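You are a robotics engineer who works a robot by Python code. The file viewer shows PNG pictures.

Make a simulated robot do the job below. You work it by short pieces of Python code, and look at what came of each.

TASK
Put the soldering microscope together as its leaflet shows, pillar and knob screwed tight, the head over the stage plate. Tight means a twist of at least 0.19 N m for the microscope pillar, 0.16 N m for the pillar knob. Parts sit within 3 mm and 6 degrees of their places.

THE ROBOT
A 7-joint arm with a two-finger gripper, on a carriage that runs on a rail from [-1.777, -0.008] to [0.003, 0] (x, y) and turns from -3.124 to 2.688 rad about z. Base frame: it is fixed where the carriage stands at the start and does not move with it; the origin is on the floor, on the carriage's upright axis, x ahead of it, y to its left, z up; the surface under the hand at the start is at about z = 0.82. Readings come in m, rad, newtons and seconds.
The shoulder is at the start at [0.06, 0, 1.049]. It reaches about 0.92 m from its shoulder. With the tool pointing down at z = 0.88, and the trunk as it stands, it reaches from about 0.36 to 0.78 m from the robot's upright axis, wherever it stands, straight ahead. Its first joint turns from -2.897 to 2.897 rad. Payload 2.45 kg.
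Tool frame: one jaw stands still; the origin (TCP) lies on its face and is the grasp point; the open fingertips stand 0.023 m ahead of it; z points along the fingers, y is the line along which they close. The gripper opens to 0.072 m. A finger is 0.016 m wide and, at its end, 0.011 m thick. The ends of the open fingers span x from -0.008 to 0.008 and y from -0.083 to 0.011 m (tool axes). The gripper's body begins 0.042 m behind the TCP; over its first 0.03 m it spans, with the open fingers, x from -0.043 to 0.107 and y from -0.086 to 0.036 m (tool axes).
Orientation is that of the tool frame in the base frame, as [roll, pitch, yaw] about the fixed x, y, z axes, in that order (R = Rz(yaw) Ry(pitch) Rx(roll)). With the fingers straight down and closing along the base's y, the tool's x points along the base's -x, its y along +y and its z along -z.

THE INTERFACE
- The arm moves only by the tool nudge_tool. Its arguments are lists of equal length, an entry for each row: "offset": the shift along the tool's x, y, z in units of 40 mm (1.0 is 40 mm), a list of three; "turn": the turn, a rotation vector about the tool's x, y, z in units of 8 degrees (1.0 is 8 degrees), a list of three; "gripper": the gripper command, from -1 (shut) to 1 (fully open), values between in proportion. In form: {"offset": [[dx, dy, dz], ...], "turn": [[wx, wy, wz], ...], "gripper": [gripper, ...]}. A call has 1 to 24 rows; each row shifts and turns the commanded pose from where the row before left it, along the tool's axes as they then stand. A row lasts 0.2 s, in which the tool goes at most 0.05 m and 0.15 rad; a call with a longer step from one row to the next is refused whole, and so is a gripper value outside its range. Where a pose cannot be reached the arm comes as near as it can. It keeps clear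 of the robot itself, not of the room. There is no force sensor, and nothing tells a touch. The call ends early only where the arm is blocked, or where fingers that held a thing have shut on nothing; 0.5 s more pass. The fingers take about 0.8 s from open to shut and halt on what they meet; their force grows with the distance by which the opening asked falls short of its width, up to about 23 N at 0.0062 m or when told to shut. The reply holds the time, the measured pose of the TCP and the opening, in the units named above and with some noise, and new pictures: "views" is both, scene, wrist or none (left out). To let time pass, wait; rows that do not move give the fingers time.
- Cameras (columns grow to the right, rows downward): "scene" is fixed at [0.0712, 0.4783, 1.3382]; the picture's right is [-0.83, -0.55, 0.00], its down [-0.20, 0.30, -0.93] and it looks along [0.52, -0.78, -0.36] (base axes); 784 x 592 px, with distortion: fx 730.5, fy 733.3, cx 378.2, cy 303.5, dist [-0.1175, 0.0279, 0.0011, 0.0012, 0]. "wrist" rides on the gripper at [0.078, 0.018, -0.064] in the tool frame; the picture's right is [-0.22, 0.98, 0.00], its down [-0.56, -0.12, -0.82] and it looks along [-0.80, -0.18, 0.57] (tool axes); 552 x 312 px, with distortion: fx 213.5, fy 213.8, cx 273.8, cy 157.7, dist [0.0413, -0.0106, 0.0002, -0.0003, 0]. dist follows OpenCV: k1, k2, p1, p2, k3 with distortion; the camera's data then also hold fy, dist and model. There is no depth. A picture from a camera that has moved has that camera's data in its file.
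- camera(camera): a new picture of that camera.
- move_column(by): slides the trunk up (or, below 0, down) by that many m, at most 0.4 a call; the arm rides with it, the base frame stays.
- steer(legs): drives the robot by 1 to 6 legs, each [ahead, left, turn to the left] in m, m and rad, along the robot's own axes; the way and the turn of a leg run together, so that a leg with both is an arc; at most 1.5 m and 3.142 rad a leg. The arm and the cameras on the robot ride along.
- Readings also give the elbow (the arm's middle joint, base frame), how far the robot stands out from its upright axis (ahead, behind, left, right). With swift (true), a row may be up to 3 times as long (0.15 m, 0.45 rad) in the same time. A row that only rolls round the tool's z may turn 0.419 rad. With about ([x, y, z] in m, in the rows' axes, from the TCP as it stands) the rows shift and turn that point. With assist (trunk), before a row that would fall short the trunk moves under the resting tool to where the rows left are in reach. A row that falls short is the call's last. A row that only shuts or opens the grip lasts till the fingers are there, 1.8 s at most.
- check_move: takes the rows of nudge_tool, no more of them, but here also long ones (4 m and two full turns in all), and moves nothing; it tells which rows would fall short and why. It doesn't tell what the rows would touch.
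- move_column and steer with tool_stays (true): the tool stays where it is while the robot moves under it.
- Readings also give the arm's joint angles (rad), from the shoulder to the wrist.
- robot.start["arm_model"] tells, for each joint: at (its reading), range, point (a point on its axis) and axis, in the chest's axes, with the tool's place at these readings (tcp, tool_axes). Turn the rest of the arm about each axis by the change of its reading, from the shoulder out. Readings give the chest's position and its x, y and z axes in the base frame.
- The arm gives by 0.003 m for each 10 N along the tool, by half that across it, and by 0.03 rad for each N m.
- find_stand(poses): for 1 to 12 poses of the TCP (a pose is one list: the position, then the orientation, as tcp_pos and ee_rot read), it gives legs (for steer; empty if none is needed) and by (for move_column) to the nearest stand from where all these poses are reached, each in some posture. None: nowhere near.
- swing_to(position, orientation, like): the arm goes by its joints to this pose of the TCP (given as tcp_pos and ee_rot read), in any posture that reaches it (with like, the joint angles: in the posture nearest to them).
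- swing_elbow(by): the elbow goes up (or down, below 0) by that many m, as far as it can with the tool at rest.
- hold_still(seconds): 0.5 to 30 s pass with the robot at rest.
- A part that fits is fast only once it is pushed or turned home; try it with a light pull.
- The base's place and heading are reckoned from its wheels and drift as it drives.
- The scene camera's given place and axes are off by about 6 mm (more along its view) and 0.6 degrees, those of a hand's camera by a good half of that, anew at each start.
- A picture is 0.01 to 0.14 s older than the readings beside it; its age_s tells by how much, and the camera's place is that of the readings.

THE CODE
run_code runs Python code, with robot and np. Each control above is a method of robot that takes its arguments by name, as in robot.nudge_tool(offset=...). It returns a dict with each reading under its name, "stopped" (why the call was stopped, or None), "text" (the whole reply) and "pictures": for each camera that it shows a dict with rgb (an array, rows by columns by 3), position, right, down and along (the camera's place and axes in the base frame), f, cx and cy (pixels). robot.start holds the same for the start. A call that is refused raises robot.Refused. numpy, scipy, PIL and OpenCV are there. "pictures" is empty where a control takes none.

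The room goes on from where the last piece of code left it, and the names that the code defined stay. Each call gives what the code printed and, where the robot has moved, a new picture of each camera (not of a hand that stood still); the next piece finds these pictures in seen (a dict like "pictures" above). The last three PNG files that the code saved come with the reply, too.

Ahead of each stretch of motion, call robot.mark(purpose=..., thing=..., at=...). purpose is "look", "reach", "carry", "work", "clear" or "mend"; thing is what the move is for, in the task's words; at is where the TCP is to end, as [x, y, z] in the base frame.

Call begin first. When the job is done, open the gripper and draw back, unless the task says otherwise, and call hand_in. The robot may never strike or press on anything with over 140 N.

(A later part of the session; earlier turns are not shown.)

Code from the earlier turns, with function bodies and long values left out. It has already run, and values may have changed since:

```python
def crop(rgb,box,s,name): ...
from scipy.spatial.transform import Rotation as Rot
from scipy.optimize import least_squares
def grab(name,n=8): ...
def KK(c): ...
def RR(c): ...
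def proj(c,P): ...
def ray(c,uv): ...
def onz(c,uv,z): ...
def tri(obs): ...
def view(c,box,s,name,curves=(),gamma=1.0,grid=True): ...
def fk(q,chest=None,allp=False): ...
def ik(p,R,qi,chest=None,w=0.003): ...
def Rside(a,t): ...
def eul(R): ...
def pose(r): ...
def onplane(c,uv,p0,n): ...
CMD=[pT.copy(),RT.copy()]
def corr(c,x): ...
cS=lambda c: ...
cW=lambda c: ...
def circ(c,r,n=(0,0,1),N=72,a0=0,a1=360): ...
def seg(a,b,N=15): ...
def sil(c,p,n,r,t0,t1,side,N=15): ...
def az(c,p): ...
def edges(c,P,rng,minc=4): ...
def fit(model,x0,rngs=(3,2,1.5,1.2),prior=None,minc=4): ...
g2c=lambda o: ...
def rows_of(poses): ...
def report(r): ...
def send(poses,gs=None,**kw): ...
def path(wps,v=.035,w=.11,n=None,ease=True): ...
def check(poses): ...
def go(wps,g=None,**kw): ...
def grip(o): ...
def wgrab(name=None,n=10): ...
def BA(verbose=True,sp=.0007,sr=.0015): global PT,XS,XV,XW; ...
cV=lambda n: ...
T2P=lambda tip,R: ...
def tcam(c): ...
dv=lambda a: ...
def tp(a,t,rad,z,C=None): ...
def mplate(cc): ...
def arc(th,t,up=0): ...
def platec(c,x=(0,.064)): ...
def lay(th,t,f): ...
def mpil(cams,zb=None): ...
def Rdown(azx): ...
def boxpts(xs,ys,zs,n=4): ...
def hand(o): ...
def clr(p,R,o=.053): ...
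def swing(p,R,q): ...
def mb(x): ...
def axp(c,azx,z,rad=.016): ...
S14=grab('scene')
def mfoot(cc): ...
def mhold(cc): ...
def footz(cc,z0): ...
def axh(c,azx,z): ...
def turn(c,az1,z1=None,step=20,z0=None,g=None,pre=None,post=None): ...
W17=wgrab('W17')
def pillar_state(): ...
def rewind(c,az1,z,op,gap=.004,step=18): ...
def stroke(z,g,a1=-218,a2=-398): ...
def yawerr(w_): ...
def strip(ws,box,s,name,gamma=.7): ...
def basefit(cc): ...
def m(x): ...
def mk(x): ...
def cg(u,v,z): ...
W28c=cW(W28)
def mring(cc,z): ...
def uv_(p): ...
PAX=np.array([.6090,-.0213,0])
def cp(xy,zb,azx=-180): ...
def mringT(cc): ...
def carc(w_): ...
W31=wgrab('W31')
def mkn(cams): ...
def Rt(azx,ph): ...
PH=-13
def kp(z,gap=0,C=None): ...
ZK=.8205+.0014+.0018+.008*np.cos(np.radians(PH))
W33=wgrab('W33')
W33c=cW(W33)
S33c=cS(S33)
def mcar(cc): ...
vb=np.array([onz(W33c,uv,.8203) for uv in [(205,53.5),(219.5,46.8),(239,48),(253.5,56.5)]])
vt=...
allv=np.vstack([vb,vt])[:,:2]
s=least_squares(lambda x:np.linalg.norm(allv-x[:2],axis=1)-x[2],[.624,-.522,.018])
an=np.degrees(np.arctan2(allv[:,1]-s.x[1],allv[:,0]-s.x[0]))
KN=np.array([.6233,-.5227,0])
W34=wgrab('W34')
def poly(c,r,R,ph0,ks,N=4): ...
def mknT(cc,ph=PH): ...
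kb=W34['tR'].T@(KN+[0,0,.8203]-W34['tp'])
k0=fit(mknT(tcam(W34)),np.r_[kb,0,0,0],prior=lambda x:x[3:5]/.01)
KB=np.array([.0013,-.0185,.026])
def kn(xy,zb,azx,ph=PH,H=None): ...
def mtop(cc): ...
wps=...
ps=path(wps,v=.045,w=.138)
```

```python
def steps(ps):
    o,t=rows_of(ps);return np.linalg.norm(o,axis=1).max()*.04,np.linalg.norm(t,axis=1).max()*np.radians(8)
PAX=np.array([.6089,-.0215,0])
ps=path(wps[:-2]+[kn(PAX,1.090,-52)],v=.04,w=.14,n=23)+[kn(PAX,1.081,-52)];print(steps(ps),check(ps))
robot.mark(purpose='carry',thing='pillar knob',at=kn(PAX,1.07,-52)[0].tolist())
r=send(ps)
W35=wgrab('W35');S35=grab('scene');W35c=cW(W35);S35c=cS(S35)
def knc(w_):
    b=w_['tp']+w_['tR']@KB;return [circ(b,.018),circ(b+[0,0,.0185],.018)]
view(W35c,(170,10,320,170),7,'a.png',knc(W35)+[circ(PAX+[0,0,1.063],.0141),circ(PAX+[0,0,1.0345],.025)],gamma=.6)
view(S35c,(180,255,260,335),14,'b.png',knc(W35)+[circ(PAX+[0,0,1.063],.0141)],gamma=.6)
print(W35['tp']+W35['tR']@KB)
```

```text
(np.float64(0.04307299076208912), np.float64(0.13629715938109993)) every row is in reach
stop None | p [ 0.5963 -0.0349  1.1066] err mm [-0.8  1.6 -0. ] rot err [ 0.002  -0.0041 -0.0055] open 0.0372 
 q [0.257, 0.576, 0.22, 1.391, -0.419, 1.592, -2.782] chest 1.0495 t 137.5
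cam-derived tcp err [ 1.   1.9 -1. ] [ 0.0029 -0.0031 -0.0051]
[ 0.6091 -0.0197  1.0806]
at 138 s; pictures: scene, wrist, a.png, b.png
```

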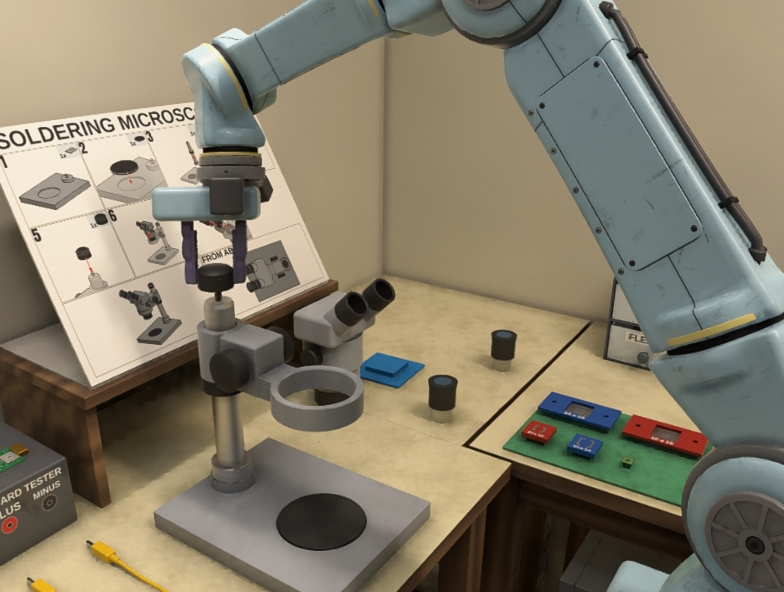

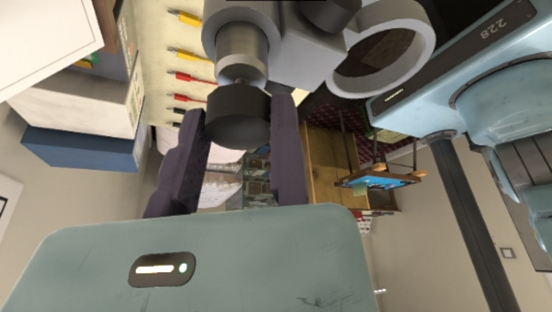

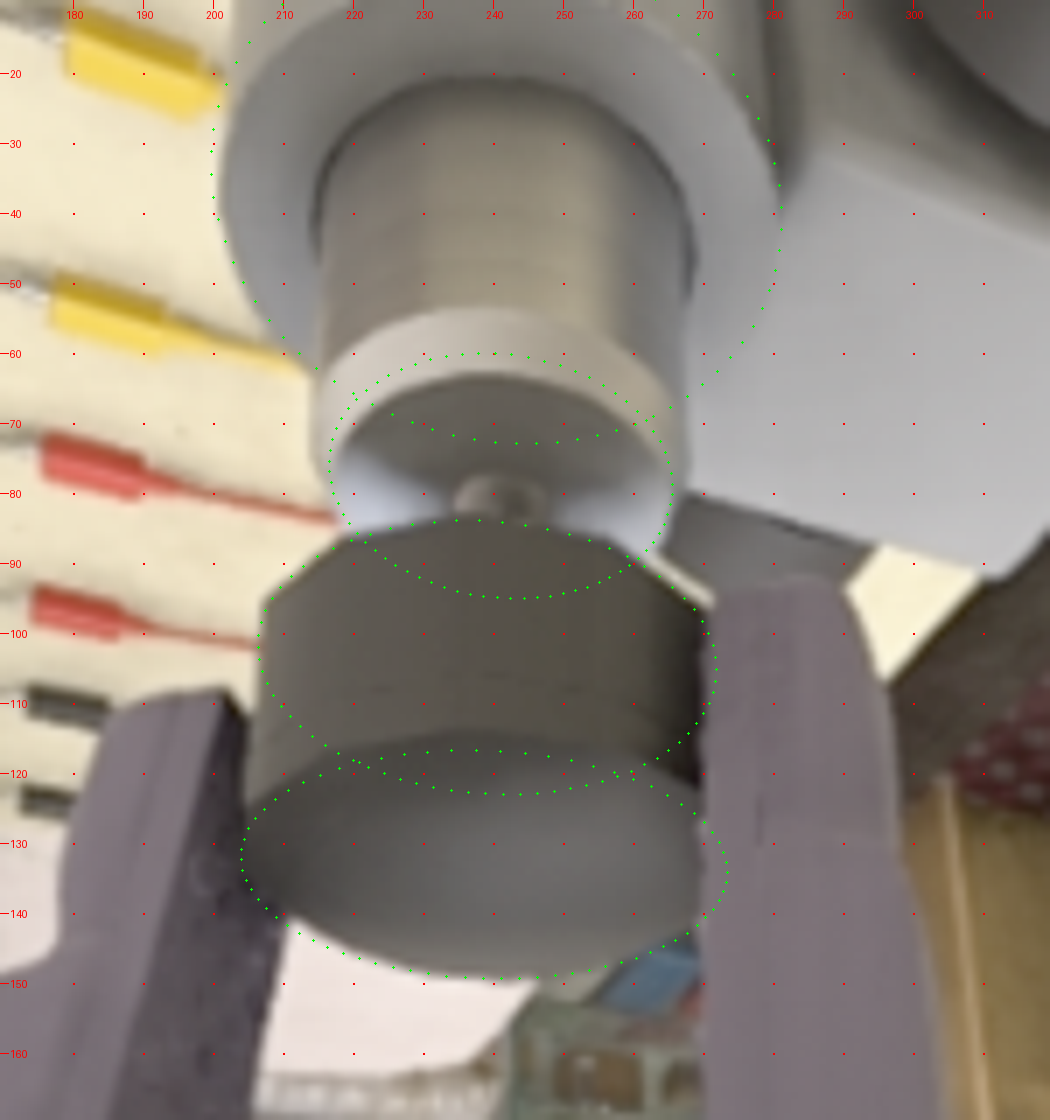

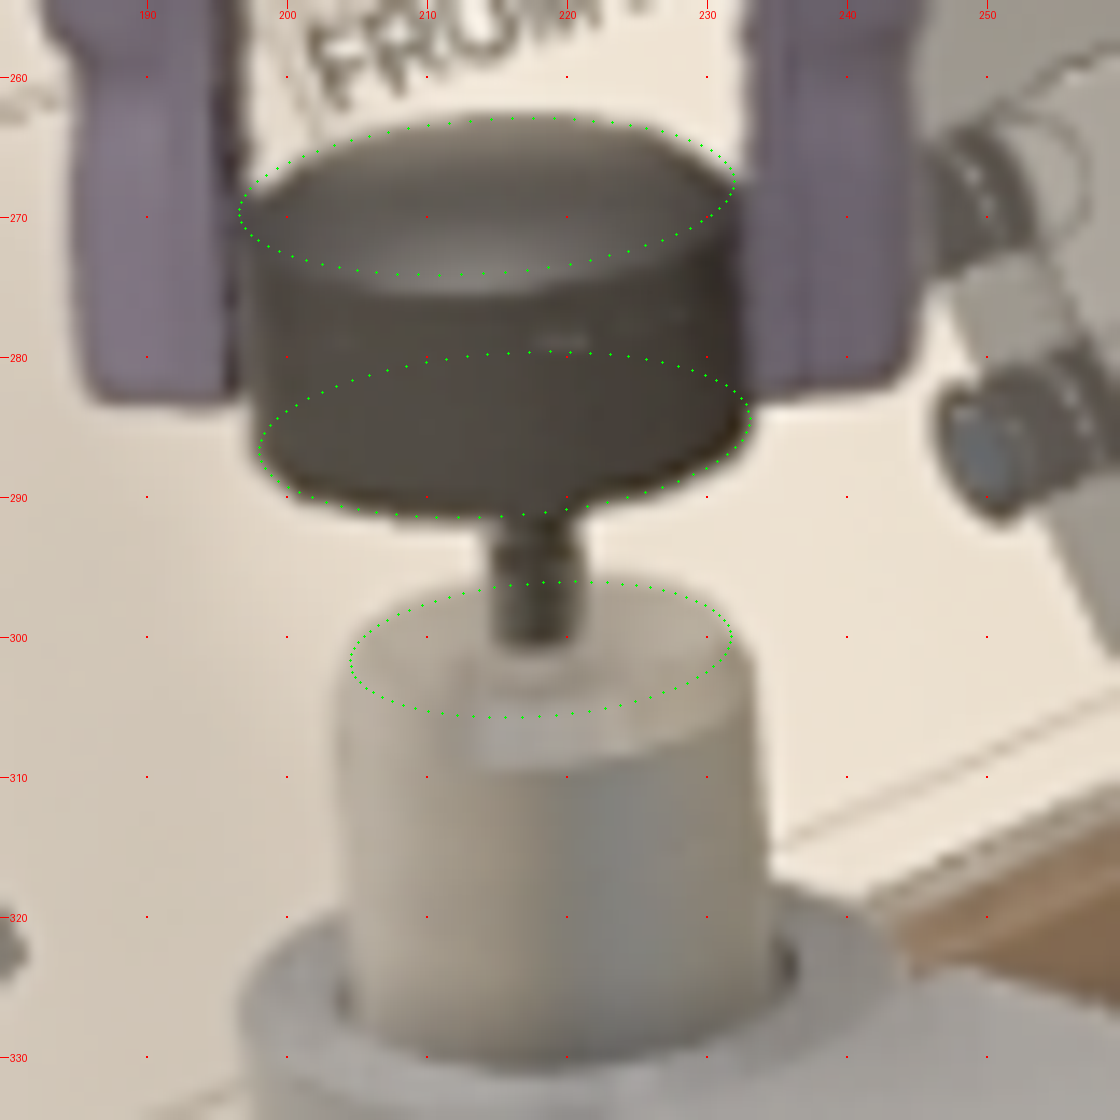

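```python
def shifted(c,d):
    c=dict(c);c['position']=c['position']+d;return c
def m(x):
    cw=shifted(W35c,x[:3]);t=np.array([x[3],x[4],x[5]]);a=az(cw,t);aS=az(S35c,t);b=W35['tp']+x[:3]+W35['tR']@KB;p=np.array([x[3],x[4],0])
    return [(cw,circ(t,.0141,a0=a-80,a1=a+80,N=30)),(cw,circ(t-[0,0,x[6]],.016,a0=a-60,a1=a+40,N=30)),(cw,sil(cw,p,[0,0,1],.016,1.048,1.057,-1,8)),
      (S35c,circ(t,.0141,a0=aS+100,a1=aS+150,N=10)),(S35c,circ(t-[0,0,x[6]],.016,a0=aS-5,a1=aS+60,N=15)),(S35c,sil(S35c,p,[0,0,1],.016,1.044,1.057,1)),(S35c,sil(S35c,p,[0,0,1],.016,1.044,1.057,-1)),(S35c,circ(b,.0180,a0=aS-85,a1=aS-5,N=15)),(S35c,circ(b,.0180,a0=aS+25,a1=aS+85,N=15))]
xx=fit(m,[0,0,0,PAX[0],PAX[1],1.0635,.004],prior=lambda x:np.r_[x[:3]/.002,(x[3:5]-PAX[:2])/.0005])
print('knob minus pillar',W35['tp']+xx[:3]+W35['tR']@KB-xx[3:6])
```

```text
fit [ 0.0001 -0.0003 -0.0006  0.609  -0.0214  1.064   0.0043] | rms [(28, 0.31), (28, 0.25), (8, 0.38), (10, 0.16), (15, 0.17), (15, 0.12), (15, 0.18), (15, 0.16), (15, 0.15)]
knob minus pillar [0.0003 0.0014 0.0159]
at 138 s; pictures: none, as the robot has not moved
```

```python
KC=PAX+[-.0003,-.0012,0]
robot.mark(purpose='work',thing='pillar knob',at=kn(KC,1.069,-52)[0].tolist())
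r=send([kn(KC,1.0795,-52),kn(KC,1.076,-52),kn(KC,1.072,-52),kn(KC,1.0695,-52)])
def knob_state(name='a.png',z0=None):
    w_=wgrab();s_=cS(grab('scene'));aS=az(s_,PAX+[0,0,1.07])
    def m(x):
        b=np.array([.609+.68*x[1],-.0214+.73*x[1],x[0]]);return [(s_,circ(b,.018,a0=aS-85,a1=aS+85,N=40))]
    z0=(w_['tp']+w_['tR']@KB)[2] if z0 is None else z0
    x=fit(m,[z0,0],rngs=(3,2,1.5));print('gap mm',(x[0]-1.064)*1e3,'by arm',z0)
    view(s_,(180,255,260,335),10,name,[P for c,P in m(x)],gamma=.6);return w_,s_
W36,S36=knob_state()
view(W36,(170,10,320,170),6,'b.png',gamma=.6)
```

```text
stop None | p [ 0.5964 -0.0362  1.096 ] err mm [-0.4  1.5  0.9] rot err [-0.0007 -0.0038  0.005 ] open 0.0372 
 q [0.26, 0.585, 0.222, 1.408, -0.412, 1.56, -2.78] chest 1.0495 t 138.6
cam-derived tcp err [-0.   2.   0.9] [ 0.0018 -0.0018  0.004 ]
fit [ 1.0691 -0.0002] | rms [(36, 0.19)]
gap mm 5.088818242383386 by arm 1.0704439498440408
at 139 s; pictures: scene, wrist, a.png, b.png
```

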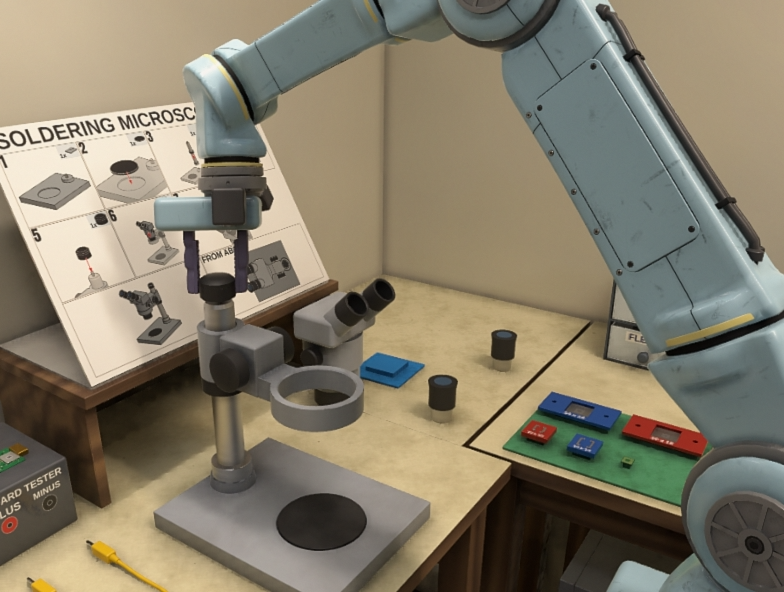

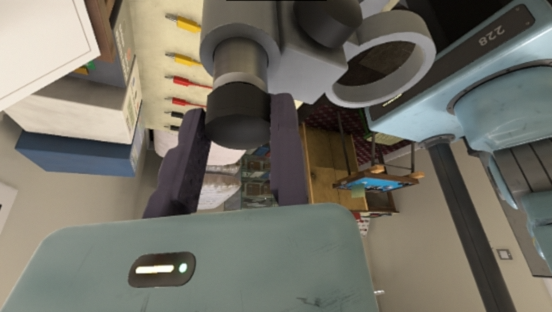

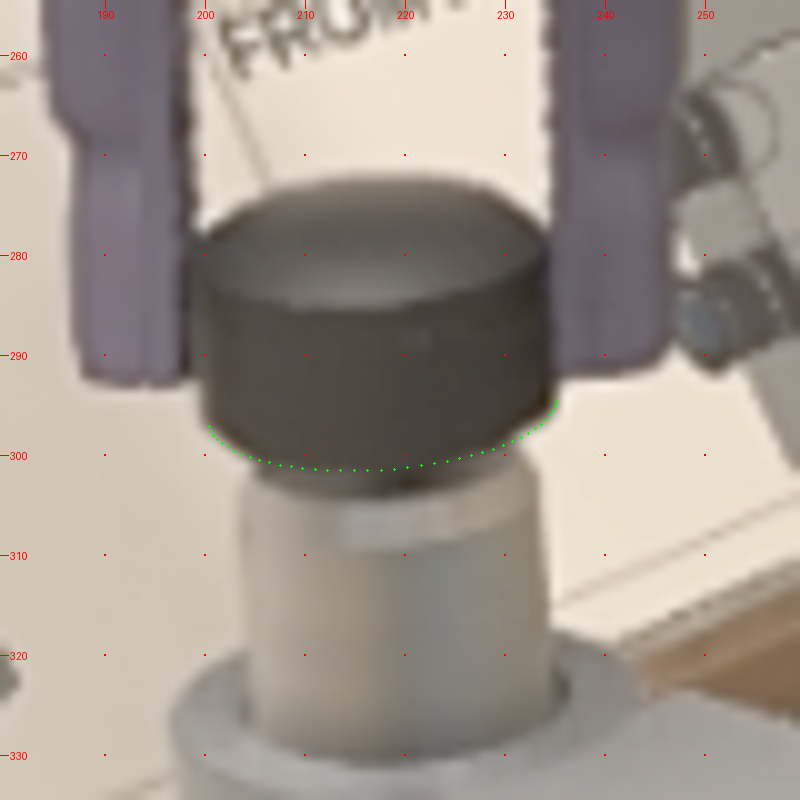

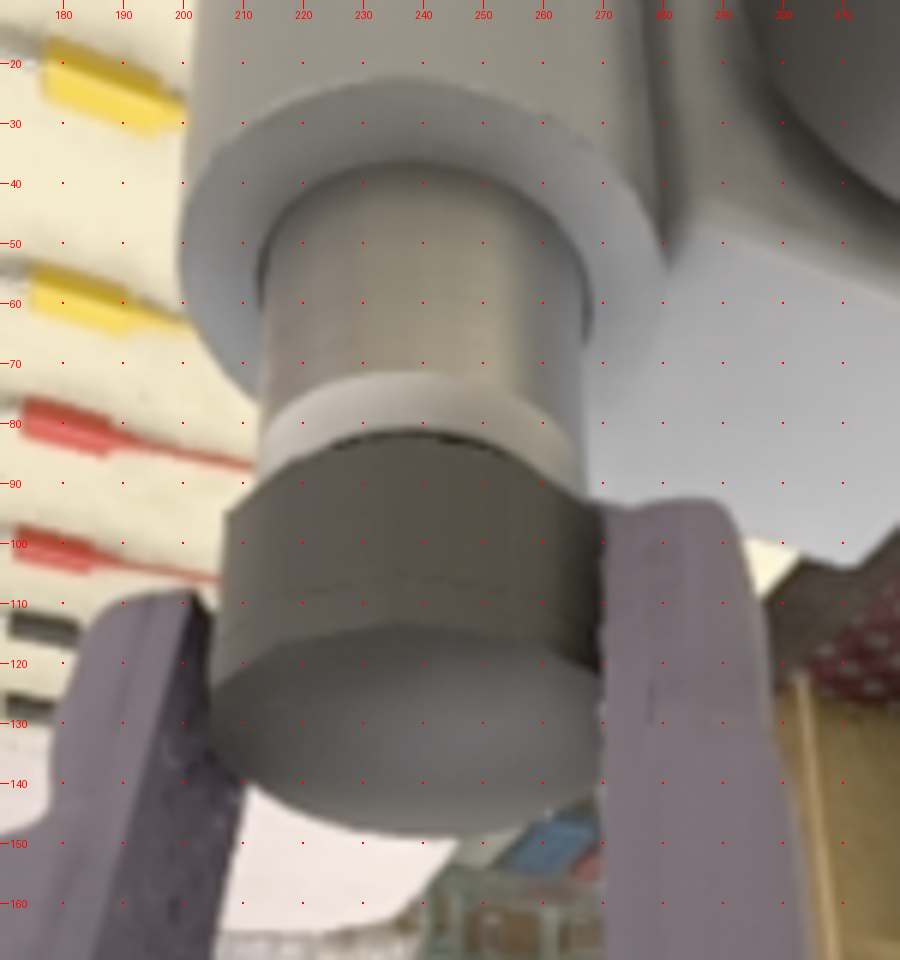

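```python
KC=PAX+[-.0002,-.0010,0]
def kturn(a0,a1,zb,ph,H=None,g=None,C=None):
    n=int(np.ceil(abs(a1-a0)/8.4));ps=[kn(KC if C is None else C,zb,a,ph,H) for a in np.linspace(a0,a1,n+1)[1:]]
    t=check(ps)
    if t!='every row is in reach': print(t);raise Exception('unreachable')
    return send(ps,None if g is None else [g]*n)
robot.mark(purpose='work',thing='pillar knob',at=kn(KC,1.067,-382)[0].tolist())
r=kturn(-52,-217,1.0675,PH);W37,S37=knob_state()
```

```text
stop None | p [ 0.6158 -0.0035  1.0938] err mm [-0.4  1.5  0.7] rot err [-0.0026 -0.0044 -0.0007] open 0.0372 
 q [-0.478, 0.548, -0.658, 1.595, -0.031, 1.063, 0.148] chest 1.0496 t 143.0
cam-derived tcp err [-1.1  1.1  1.6] [-0.0033 -0.0036 -0.0005]
fit [ 1.0659 -0.0018] | rms [(25, 0.34)]
gap mm 1.898959074957851 by arm 1.0686665860074889
at 143 s; pictures: scene, wrist, a.png
```

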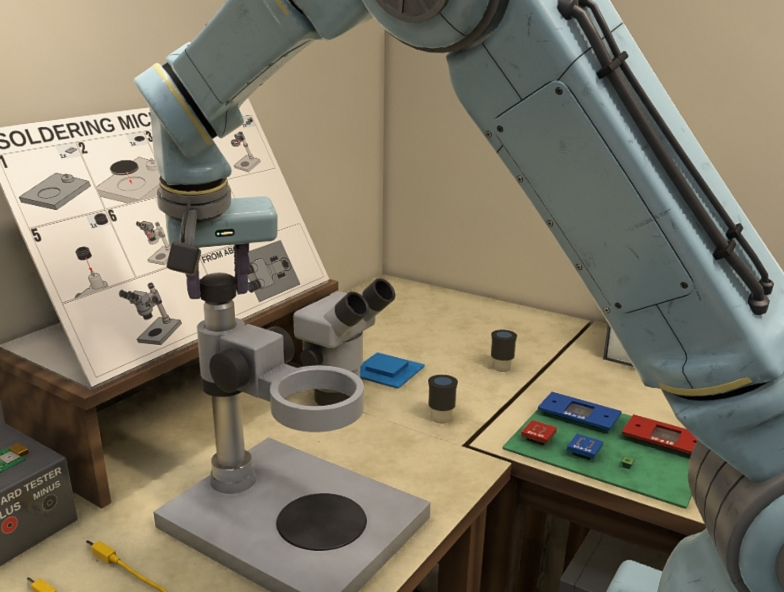

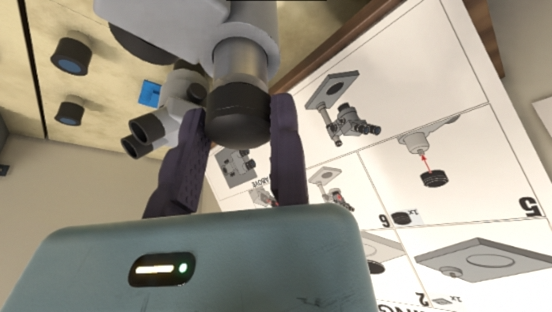

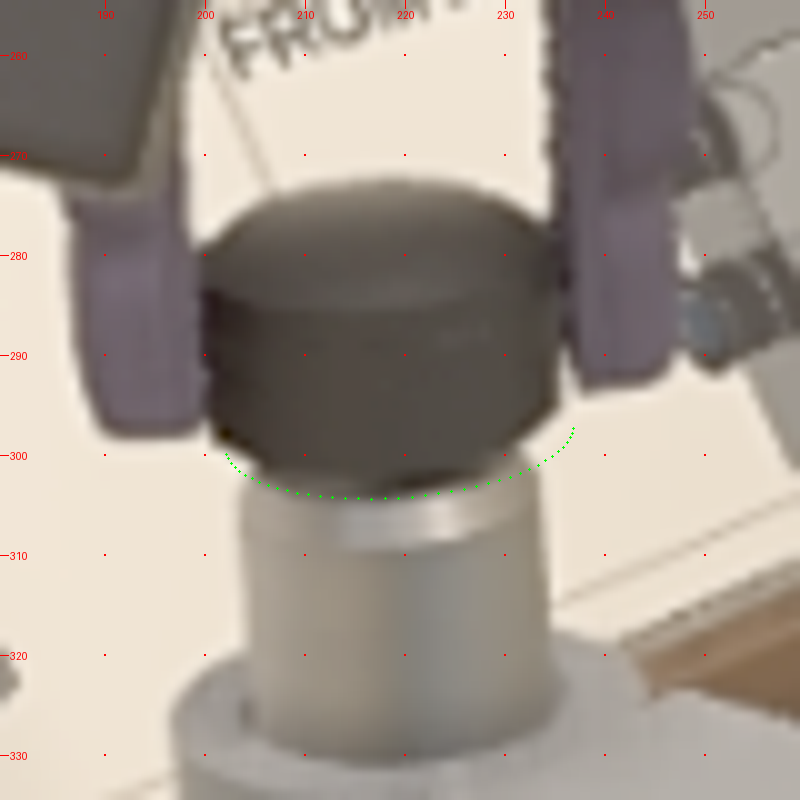

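```python
def ktop(s_):
    g=s_['rgb'][266:284,212:223].astype(float).mean(2);out=[]
    for col in g.T:
        hi=col[:2].mean();i=np.argmax(col<hi*.72);out.append(266+i-1+(col[i-1]-hi*.72)/(col[i-1]-col[i]))
    return np.mean(out)
K0=ktop(S36);print(K0,ktop(S37)-K0)
def knob_state():
    w_=wgrab();s_=cS(grab('scene'));print('sunk mm',(ktop(s_)-K0)/.93,'yaw err',yawerr(w_));view(s_,(180,255,260,335),10,'a.png',gamma=.6);return w_,s_
r=kturn(-217,-385,1.0665,PH);W38,S38=knob_state()
```

```text
271.9280237813885 0.5307634556147605
stop None | p [ 0.6043 -0.0413  1.0952] err mm [-0.7 -0.1  3.1] rot err [0.0009 0.003  0.0034] open 0.0372 
 q [-0.506, 0.997, -1.353, 1.316, 0.129, 2.182, 2.073] chest 1.0479 t 147.4
cam-derived tcp err [0.6 1.8 1.7] [0.0042 0.0017 0.0006]
sunk mm 1.0785800705841129 yaw err 0.0005858116146625499
at 147 s; pictures: scene, wrist, a.png
```

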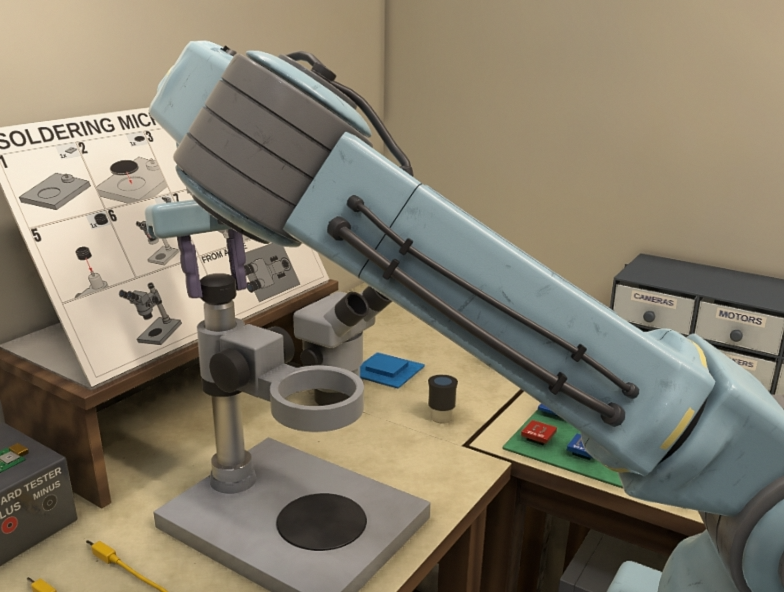

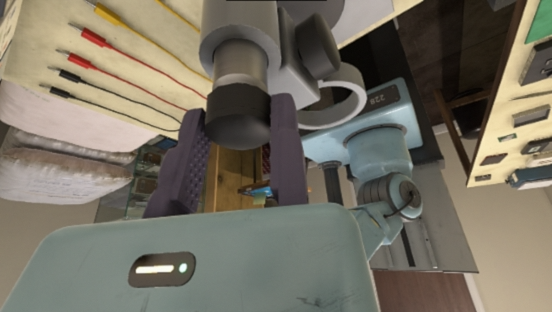

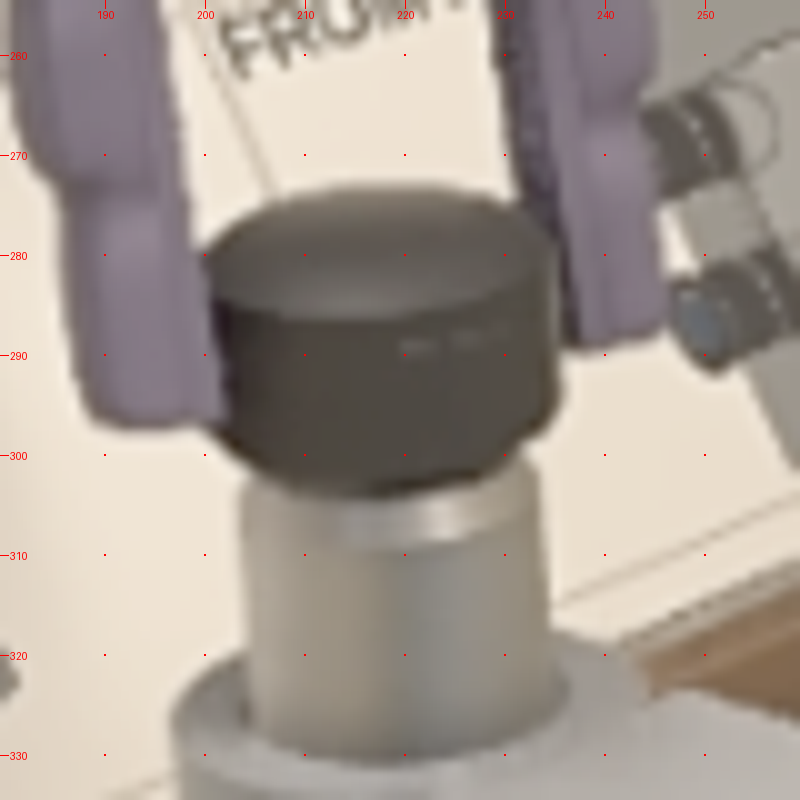

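```python
HK=np.array([0,-.0186,.018])
def krewind(a0,a1,zb0,zb1,ph0,H0,op=.047,gap=.004):
    n=22;u=np.ones(n);u[0]=.4;u[-1]=.4;u=np.cumsum(u)/u.sum();ps=[(CMD[0],CMD[1])]
    for i,s in enumerate(u):
        p,R=kn(KC,zb1,a0+(a1-a0)*s,ph0*(1-min(1,2*s)),H0+(HK-H0)*min(1,2*s));ps.append((p+R[:,1]*(gap if i<n-1 else gap*.4),R))
    ps.append(kn(KC,zb1,a1,0,HK));t=check(ps)
    if t!='every row is in reach': print(t);raise Exception('unreachable')
    robot.mark(purpose='reach',thing='pillar knob',at=ps[-1][0].tolist())
    return send(ps,[op]*len(ps),swift=True)
def kstroke(zb,g=.034):
    robot.mark(purpose='work',thing='pillar knob',at=kn(KC,zb-.0015,-400,0,HK)[0].tolist())
    grip(g);kturn(-40,-220,zb-.0008,0,HK);kturn(-220,-400,zb-.0016,0,HK)
krewind(-385,-40,1.0665,1.068,PH,KB);W39,S39=knob_state()
assert abs((ktop(S39)-K0)/.93-1.08)<.4
kstroke(1.068);W40,S40=knob_state()
krewind(-400,-40,1.0664,1.0668,0,HK)
kstroke(1.0668);W41,S41=knob_state()
strip([W39,W40,W41],(190,70,290,180),5,'b.png',.55)
```

```text
stop None | p [ 0.595  -0.0368  1.0864] err mm [-1.7 -0.1  0.4] rot err [-0.0028  0.0023  0.0031] open 0.047 
 q [0.161, 0.515, 0.138, 1.541, -0.44, 1.288, -2.81] chest 1.0493 t 152.8
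cam-derived tcp err [ 0.5 -0.1  0.9] [-0.0019  0.0017  0.0048]
sunk mm 1.0967906578818818 yaw err 0.004760055012122863
stop None | p [ 0.5966 -0.0375  1.0875] err mm [-0.1 -0.8  1.5] rot err [-0.0047 -0.      0.0061] open 0.0367 
 q [0.159, 0.515, 0.138, 1.539, -0.44, 1.288, -2.81] chest 1.0493 t 153.4
stop None | p [ 0.6196 -0.009   1.0859] err mm [-1.1 -0.7  0.7] rot err [ 0.0025  0.0005 -0.0025] open 0.0367 
 q [-0.363, 0.635, -0.62, 1.443, -0.016, 1.401, -0.01] chest 1.0488 t 158.2
stop None | p [ 0.5969 -0.0359  1.0838] err mm [ 0.2  0.8 -0.6] rot err [ 0.0034 -0.0015 -0.0009] open 0.0367 
 q [-0.668, 1.044, -1.539, 1.545, 0.44, 1.892, 2.37] chest 1.0493 t 163.0
cam-derived tcp err [1. 2. 1.] [ 0.0046 -0.0036 -0.0006]
sunk mm 4.9676115930057465 yaw err -0.0005678580979916391
stop None | p [ 0.5957 -0.0384  1.0861] err mm [-1.  -1.7  1.3] rot err [ 0.0028 -0.0023  0.0121] open 0.0465 
 q [0.182, 0.515, 0.166, 1.543, -0.445, 1.281, -2.806] chest 1.0492 t 168.3
stop None | p [ 0.5964 -0.0364  1.0859] err mm [-0.3  0.3  1.1] rot err [ 0.0005 -0.0004  0.0031] open 0.0369 
 q [0.18, 0.517, 0.164, 1.543, -0.447, 1.283, -2.8] chest 1.0492 t 169.3
stop None | p [ 0.6191 -0.0078  1.0856] err mm [-1.6  0.5  1.6] rot err [-0.0012  0.001   0.0025] open 0.0369 
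 q [-0.353, 0.632, -0.602, 1.445, -0.028, 1.395, 0.0] chest 1.0492 t 174.1
stop None | p [ 0.5961 -0.0355  1.0836] err mm [-0.6  1.2  0.4] rot err [ 0.0033 -0.0001  0.0101] open 0.0369 
 q [-0.667, 1.031, -1.52, 1.545, 0.438, 1.871, 2.377] chest 1.0495 t 178.7
cam-derived tcp err [0.5 1.5 0.8] [ 0.0051 -0.0012  0.0114]
sunk mm 4.868081148835652 yaw err 0.011357940983387623
at 179 s; pictures: scene, wrist, a.png, b.png
```

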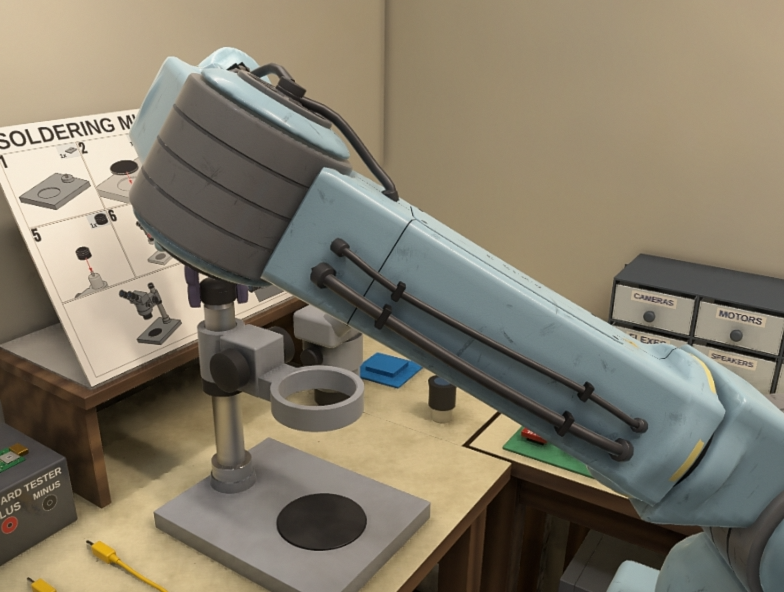

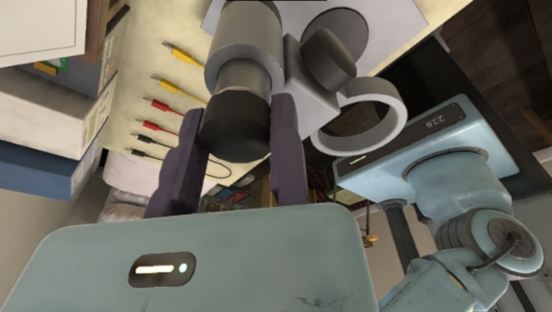

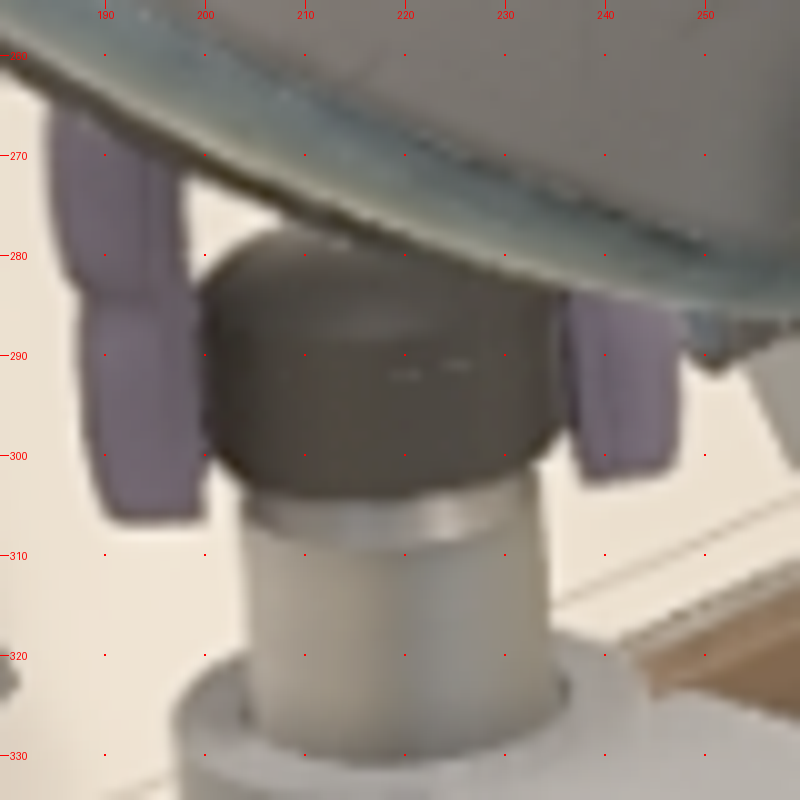

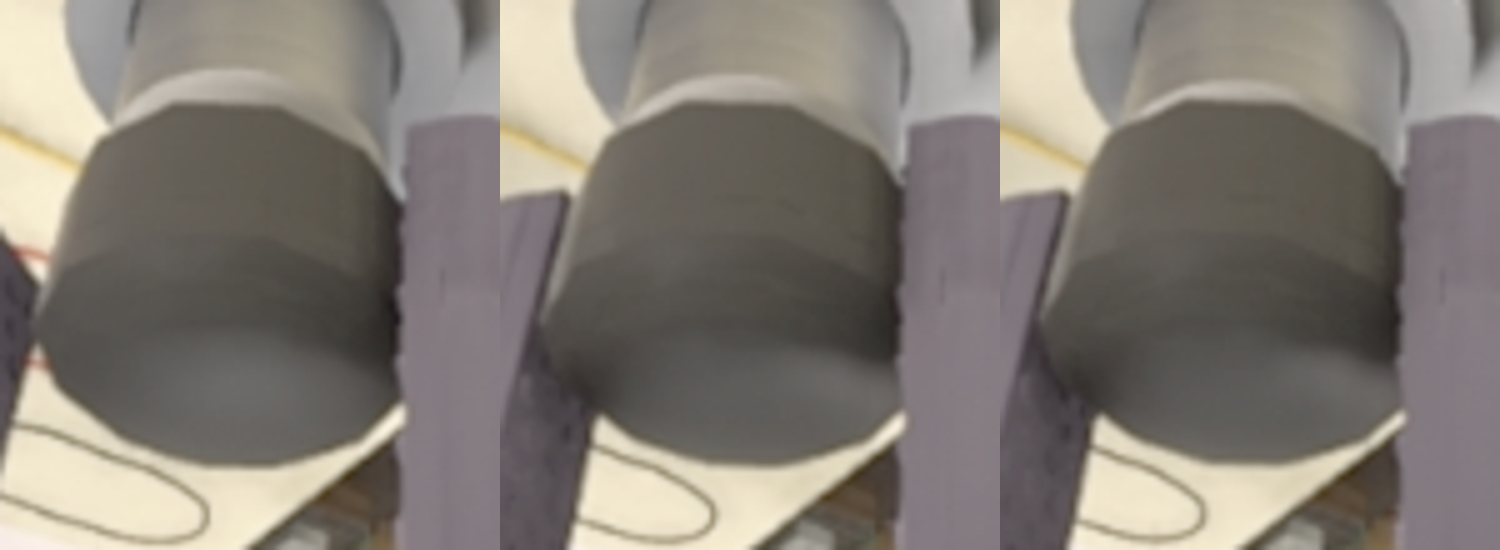

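```python
robot.mark(purpose='reach',thing='pillar knob',at=kn(KC,1.0656,-40,0,HK)[0].tolist())
r=grip(.047);w_=wgrab()
krewind(-400,-40,1.0652,1.0656,0,HK);W42,S42=knob_state()
```

```text
stop None | p [ 0.5948 -0.0366  1.0837] err mm [-1.9  0.1  0.5] rot err [ 0.004  -0.0008  0.0071] open 0.0467 
 q [-0.668, 1.033, -1.522, 1.55, 0.44, 1.869, 2.379] chest 1.0494 t 179.3
cam-derived tcp err [-0.7  0.8 -0.4] [ 0.0049 -0.0014  0.0073]
stop None | p [ 0.5968 -0.0375  1.0845] err mm [ 0.1 -0.8  0.9] rot err [-0.0069  0.0005  0.0071] open 0.0467 
 q [0.182, 0.518, 0.169, 1.543, -0.457, 1.283, -2.794] chest 1.0486 t 184.4
cam-derived tcp err [0.4 0.1 0.4] [-0.004  -0.0017  0.0069]
sunk mm 3.468132690987067 yaw err 0.00689276189322798
at 184 s; pictures: scene, wrist, a.png
```

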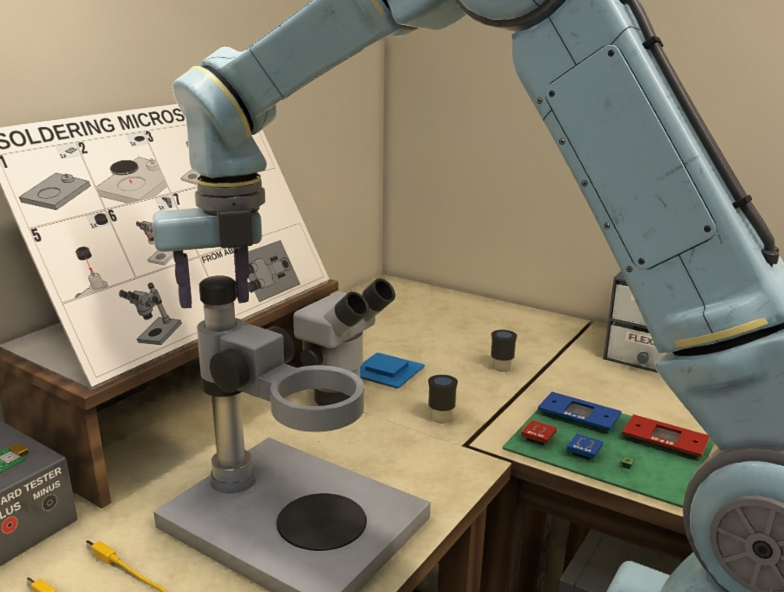

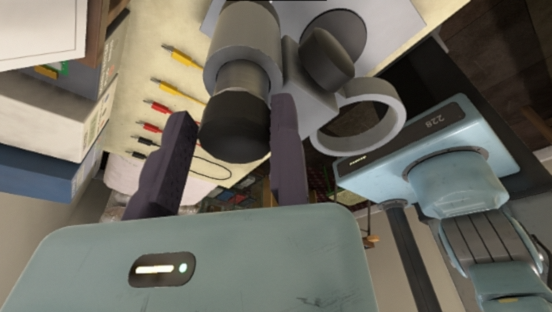

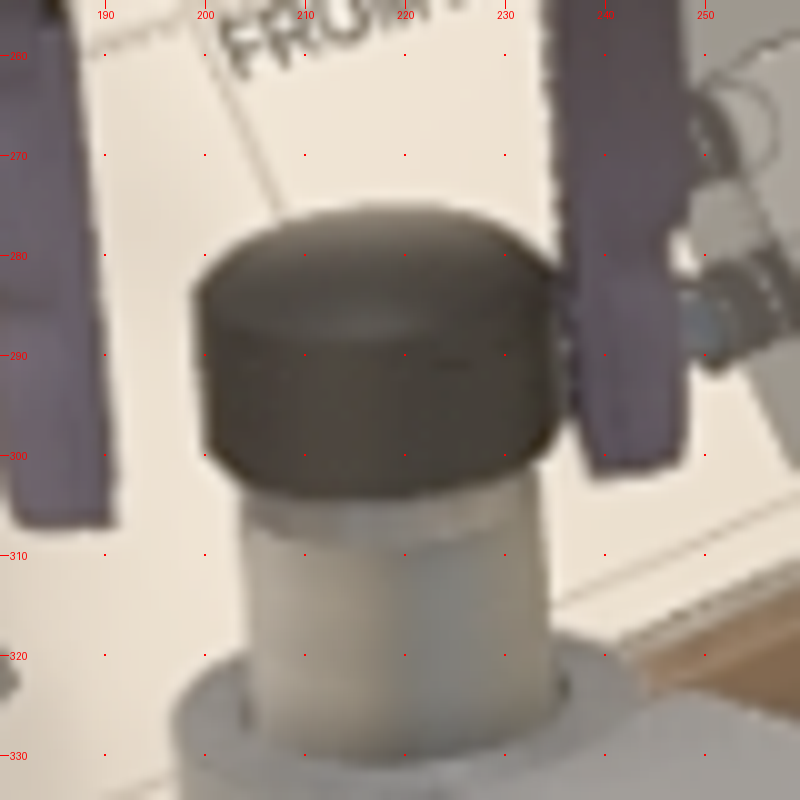

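```python
robot.mark(purpose='work',thing='pillar knob',at=kn(KC,1.064,-400,0,HK)[0].tolist())
grip(.034);Ws=[wgrab()]
def phase(w_):
    cc=tcam(w_);best=None
    def m(x):
        b=np.array(x[:3]);return [(cc,P) for P in poly(b,.0181,np.eye(3),np.degrees(x[3]),[-2,-1,0,1],6)]
    import io,contextlib
    for ph in (0,10,20):
        with contextlib.redirect_stdout(io.StringIO()):
            x=fit(m,[0,-.0185,.018,np.radians(ph)],rngs=(3,2,1.2),prior=lambda x:np.array([x[0]/.0007]))
        e=np.mean([np.mean(np.minimum(np.linalg.norm(edges(c,P,1.2)[0]-proj(c,P),axis=1),1)) for c,P in m(x)])
        if best is None or e<best[0]: best=(round(e,2),x[:3],round(np.degrees(x[3])%30,1))
    return best
print(phase(Ws[0]))
for a0,a1,z in [(-40,-220,1.0648),(-220,-400,1.064)]:
    kturn(a0,a1,z,0,HK);Ws.append(wgrab());print(yawerr(Ws[-1]),phase(Ws[-1]));AK=a1
    if yawerr(Ws[-1])>.0135: break
strip(Ws,(190,70,290,180),5,'b.png',.55)
```

```text
stop None | p [ 0.5957 -0.0365  1.0846] err mm [-1.   0.2  1. ] rot err [0.0034 0.005  0.0081] open 0.0369 
 q [0.183, 0.52, 0.171, 1.539, -0.454, 1.292, -2.801] chest 1.0486 t 185.3
cam-derived tcp err [0.7 2.4 0.5] [0.0035 0.0041 0.0051]
(np.float64(0.22), array([ 0.0002, -0.0183,  0.0201]), np.float64(0.6))
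stop None | p [ 0.62   -0.0081  1.0833] err mm [-0.7  0.2  0.5] rot err [-0.0002 -0.0011  0.0105] open 0.0369 
 q [-0.349, 0.63, -0.593, 1.45, -0.028, 1.384, -0.002] chest 1.0491 t 190.2
cam-derived tcp err [-1.4  0.8  0.5] [-0.0034 -0.0007  0.0099]
0.009917155226875744 (np.float64(0.25), array([ 0.0002, -0.0182,  0.0201]), np.float64(29.1))
stop None | p [ 0.5953 -0.0366  1.083 ] err mm [-1.4  0.1  1. ] rot err [ 0.004  -0.0008  0.0111] open 0.0369 
 q [-0.667, 1.038, -1.525, 1.546, 0.44, 1.878, 2.372] chest 1.0491 t 195.0
cam-derived tcp err [-0.7  2.  -0.2] [ 0.0068 -0.0013  0.01  ]
0.009981960126148375 (np.float64(0.25), array([ 0.0003, -0.0188,  0.0199]), np.float64(1.4))
at 195 s; pictures: scene, wrist, b.png
```

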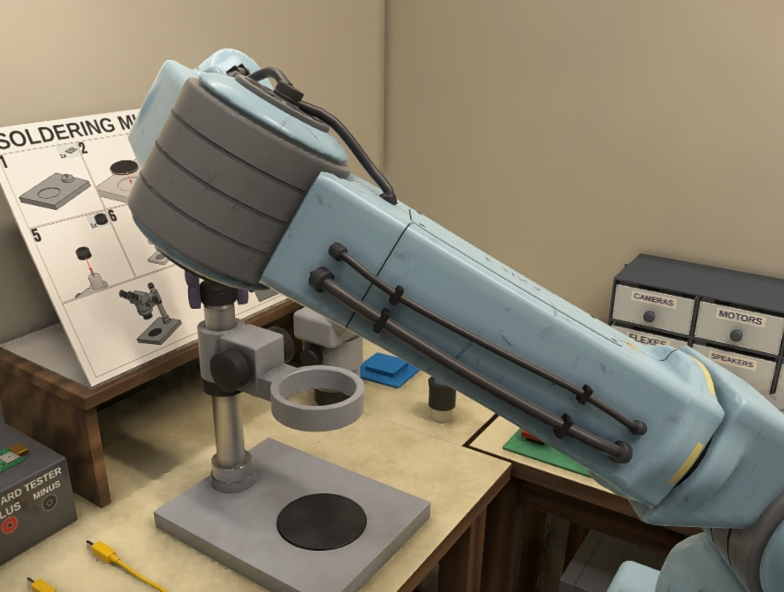

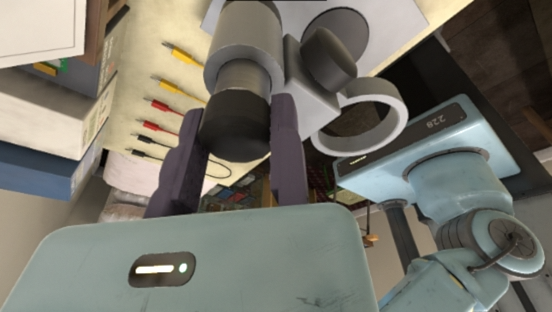

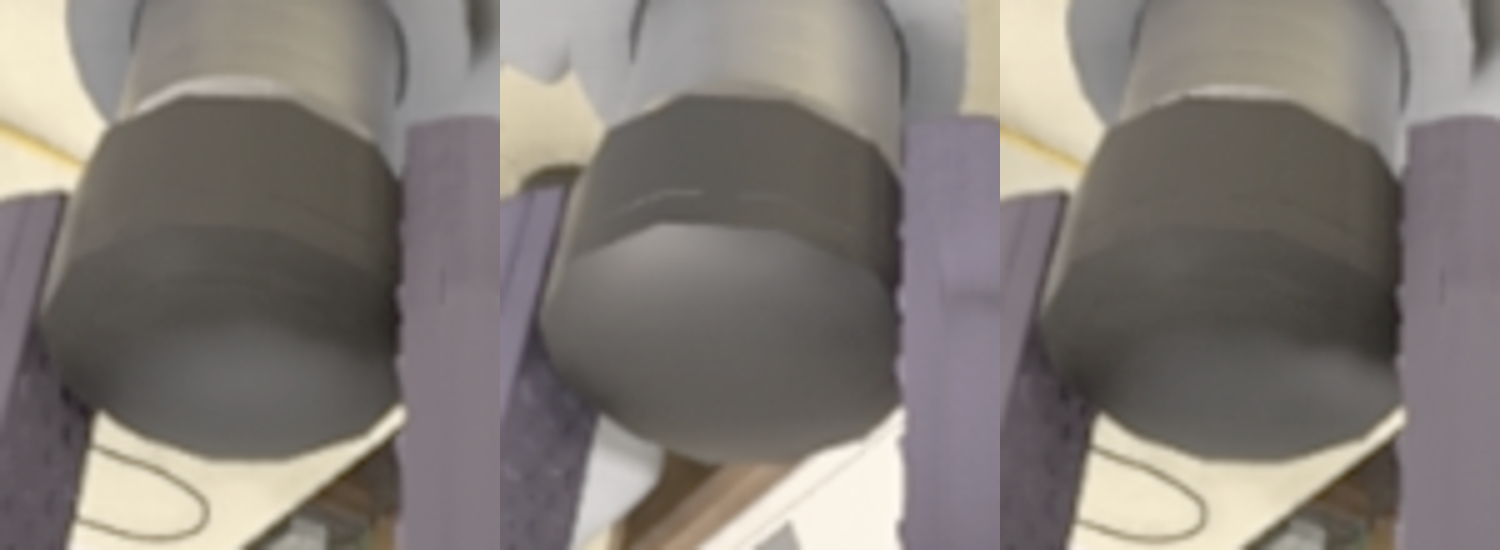

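```python
W1c=cV('W1');W17c=cW(W17);W31c=cW(W31);S14c=cS(S14)
def mh(x):
    p=np.array([x[0],x[1],0]);Z=[0,0,1];aS=az(S14c,p);a1=az(W1c,p);a28=az(W28c,p)
    return [(S14c,circ(p+[0,0,.8205],x[2],a0=aS-80,a1=aS-30,N=10)),(S14c,sil(S14c,p,Z,x[2],.823,.838,1,8)),(S14c,sil(S14c,p,Z,x[2],.823,.838,-1,8)),(W1c,circ(p+[0,0,.8205],x[2],a0=a1-75,a1=a1+75,N=25)),(W28c,circ(p+[0,0,.8205],x[2],a0=a28-75,a1=a28+75,N=25)),
     (S14c,circ(p+[0,0,x[4]],x[3],a0=aS-35,a1=aS+35,N=20)),(W1c,sil(W1c,p,Z,x[3],.859,.872,1,8)),(S14c,sil(S14c,p,Z,x[3],.859,.872,1,8)),
     (S14c,circ(p+[0,0,x[6]],x[5],a0=aS-20,a1=aS+50,N=20)),(W1c,circ(p+[0,0,x[6]],x[5],a0=a1-60,a1=a1+0,N=20)),(W1c,sil(W1c,p,Z,x[5],.885,.915,-1,8)),(S14c,sil(S14c,p,Z,x[5],.895,.915,1,8))]
xh=fit(mh,[.655,-.2775,.028,.0375,.855,.041,.878],rngs=(4,3,2,1.2))
view(S14c,(285,270,405,415),8,'a.png',[P for c,P in mh(xh) if c is S14c],gamma=.6)
view(W1c,(120,10,270,160),8,'b.png',[P for c,P in mh(xh) if c is W1c],gamma=.6)
view(W17c,(10,75,190,200),7.5,'c.png',gamma=.6)
```

```text
fit [ 0.6552 -0.2761  0.0278  0.0379  0.8557  0.0423  0.8814] | rms [(9, 0.22), (8, 0.2), (8, 0.71), (25, 0.24), (25, 0.37), (18, 0.15), (8, 0.35), (8, 0.22), (20, 0.13), (20, 0.17), (8, 0.3), (8, 0.01)]
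at 195 s; pictures: a.png, b.png, c.png
```

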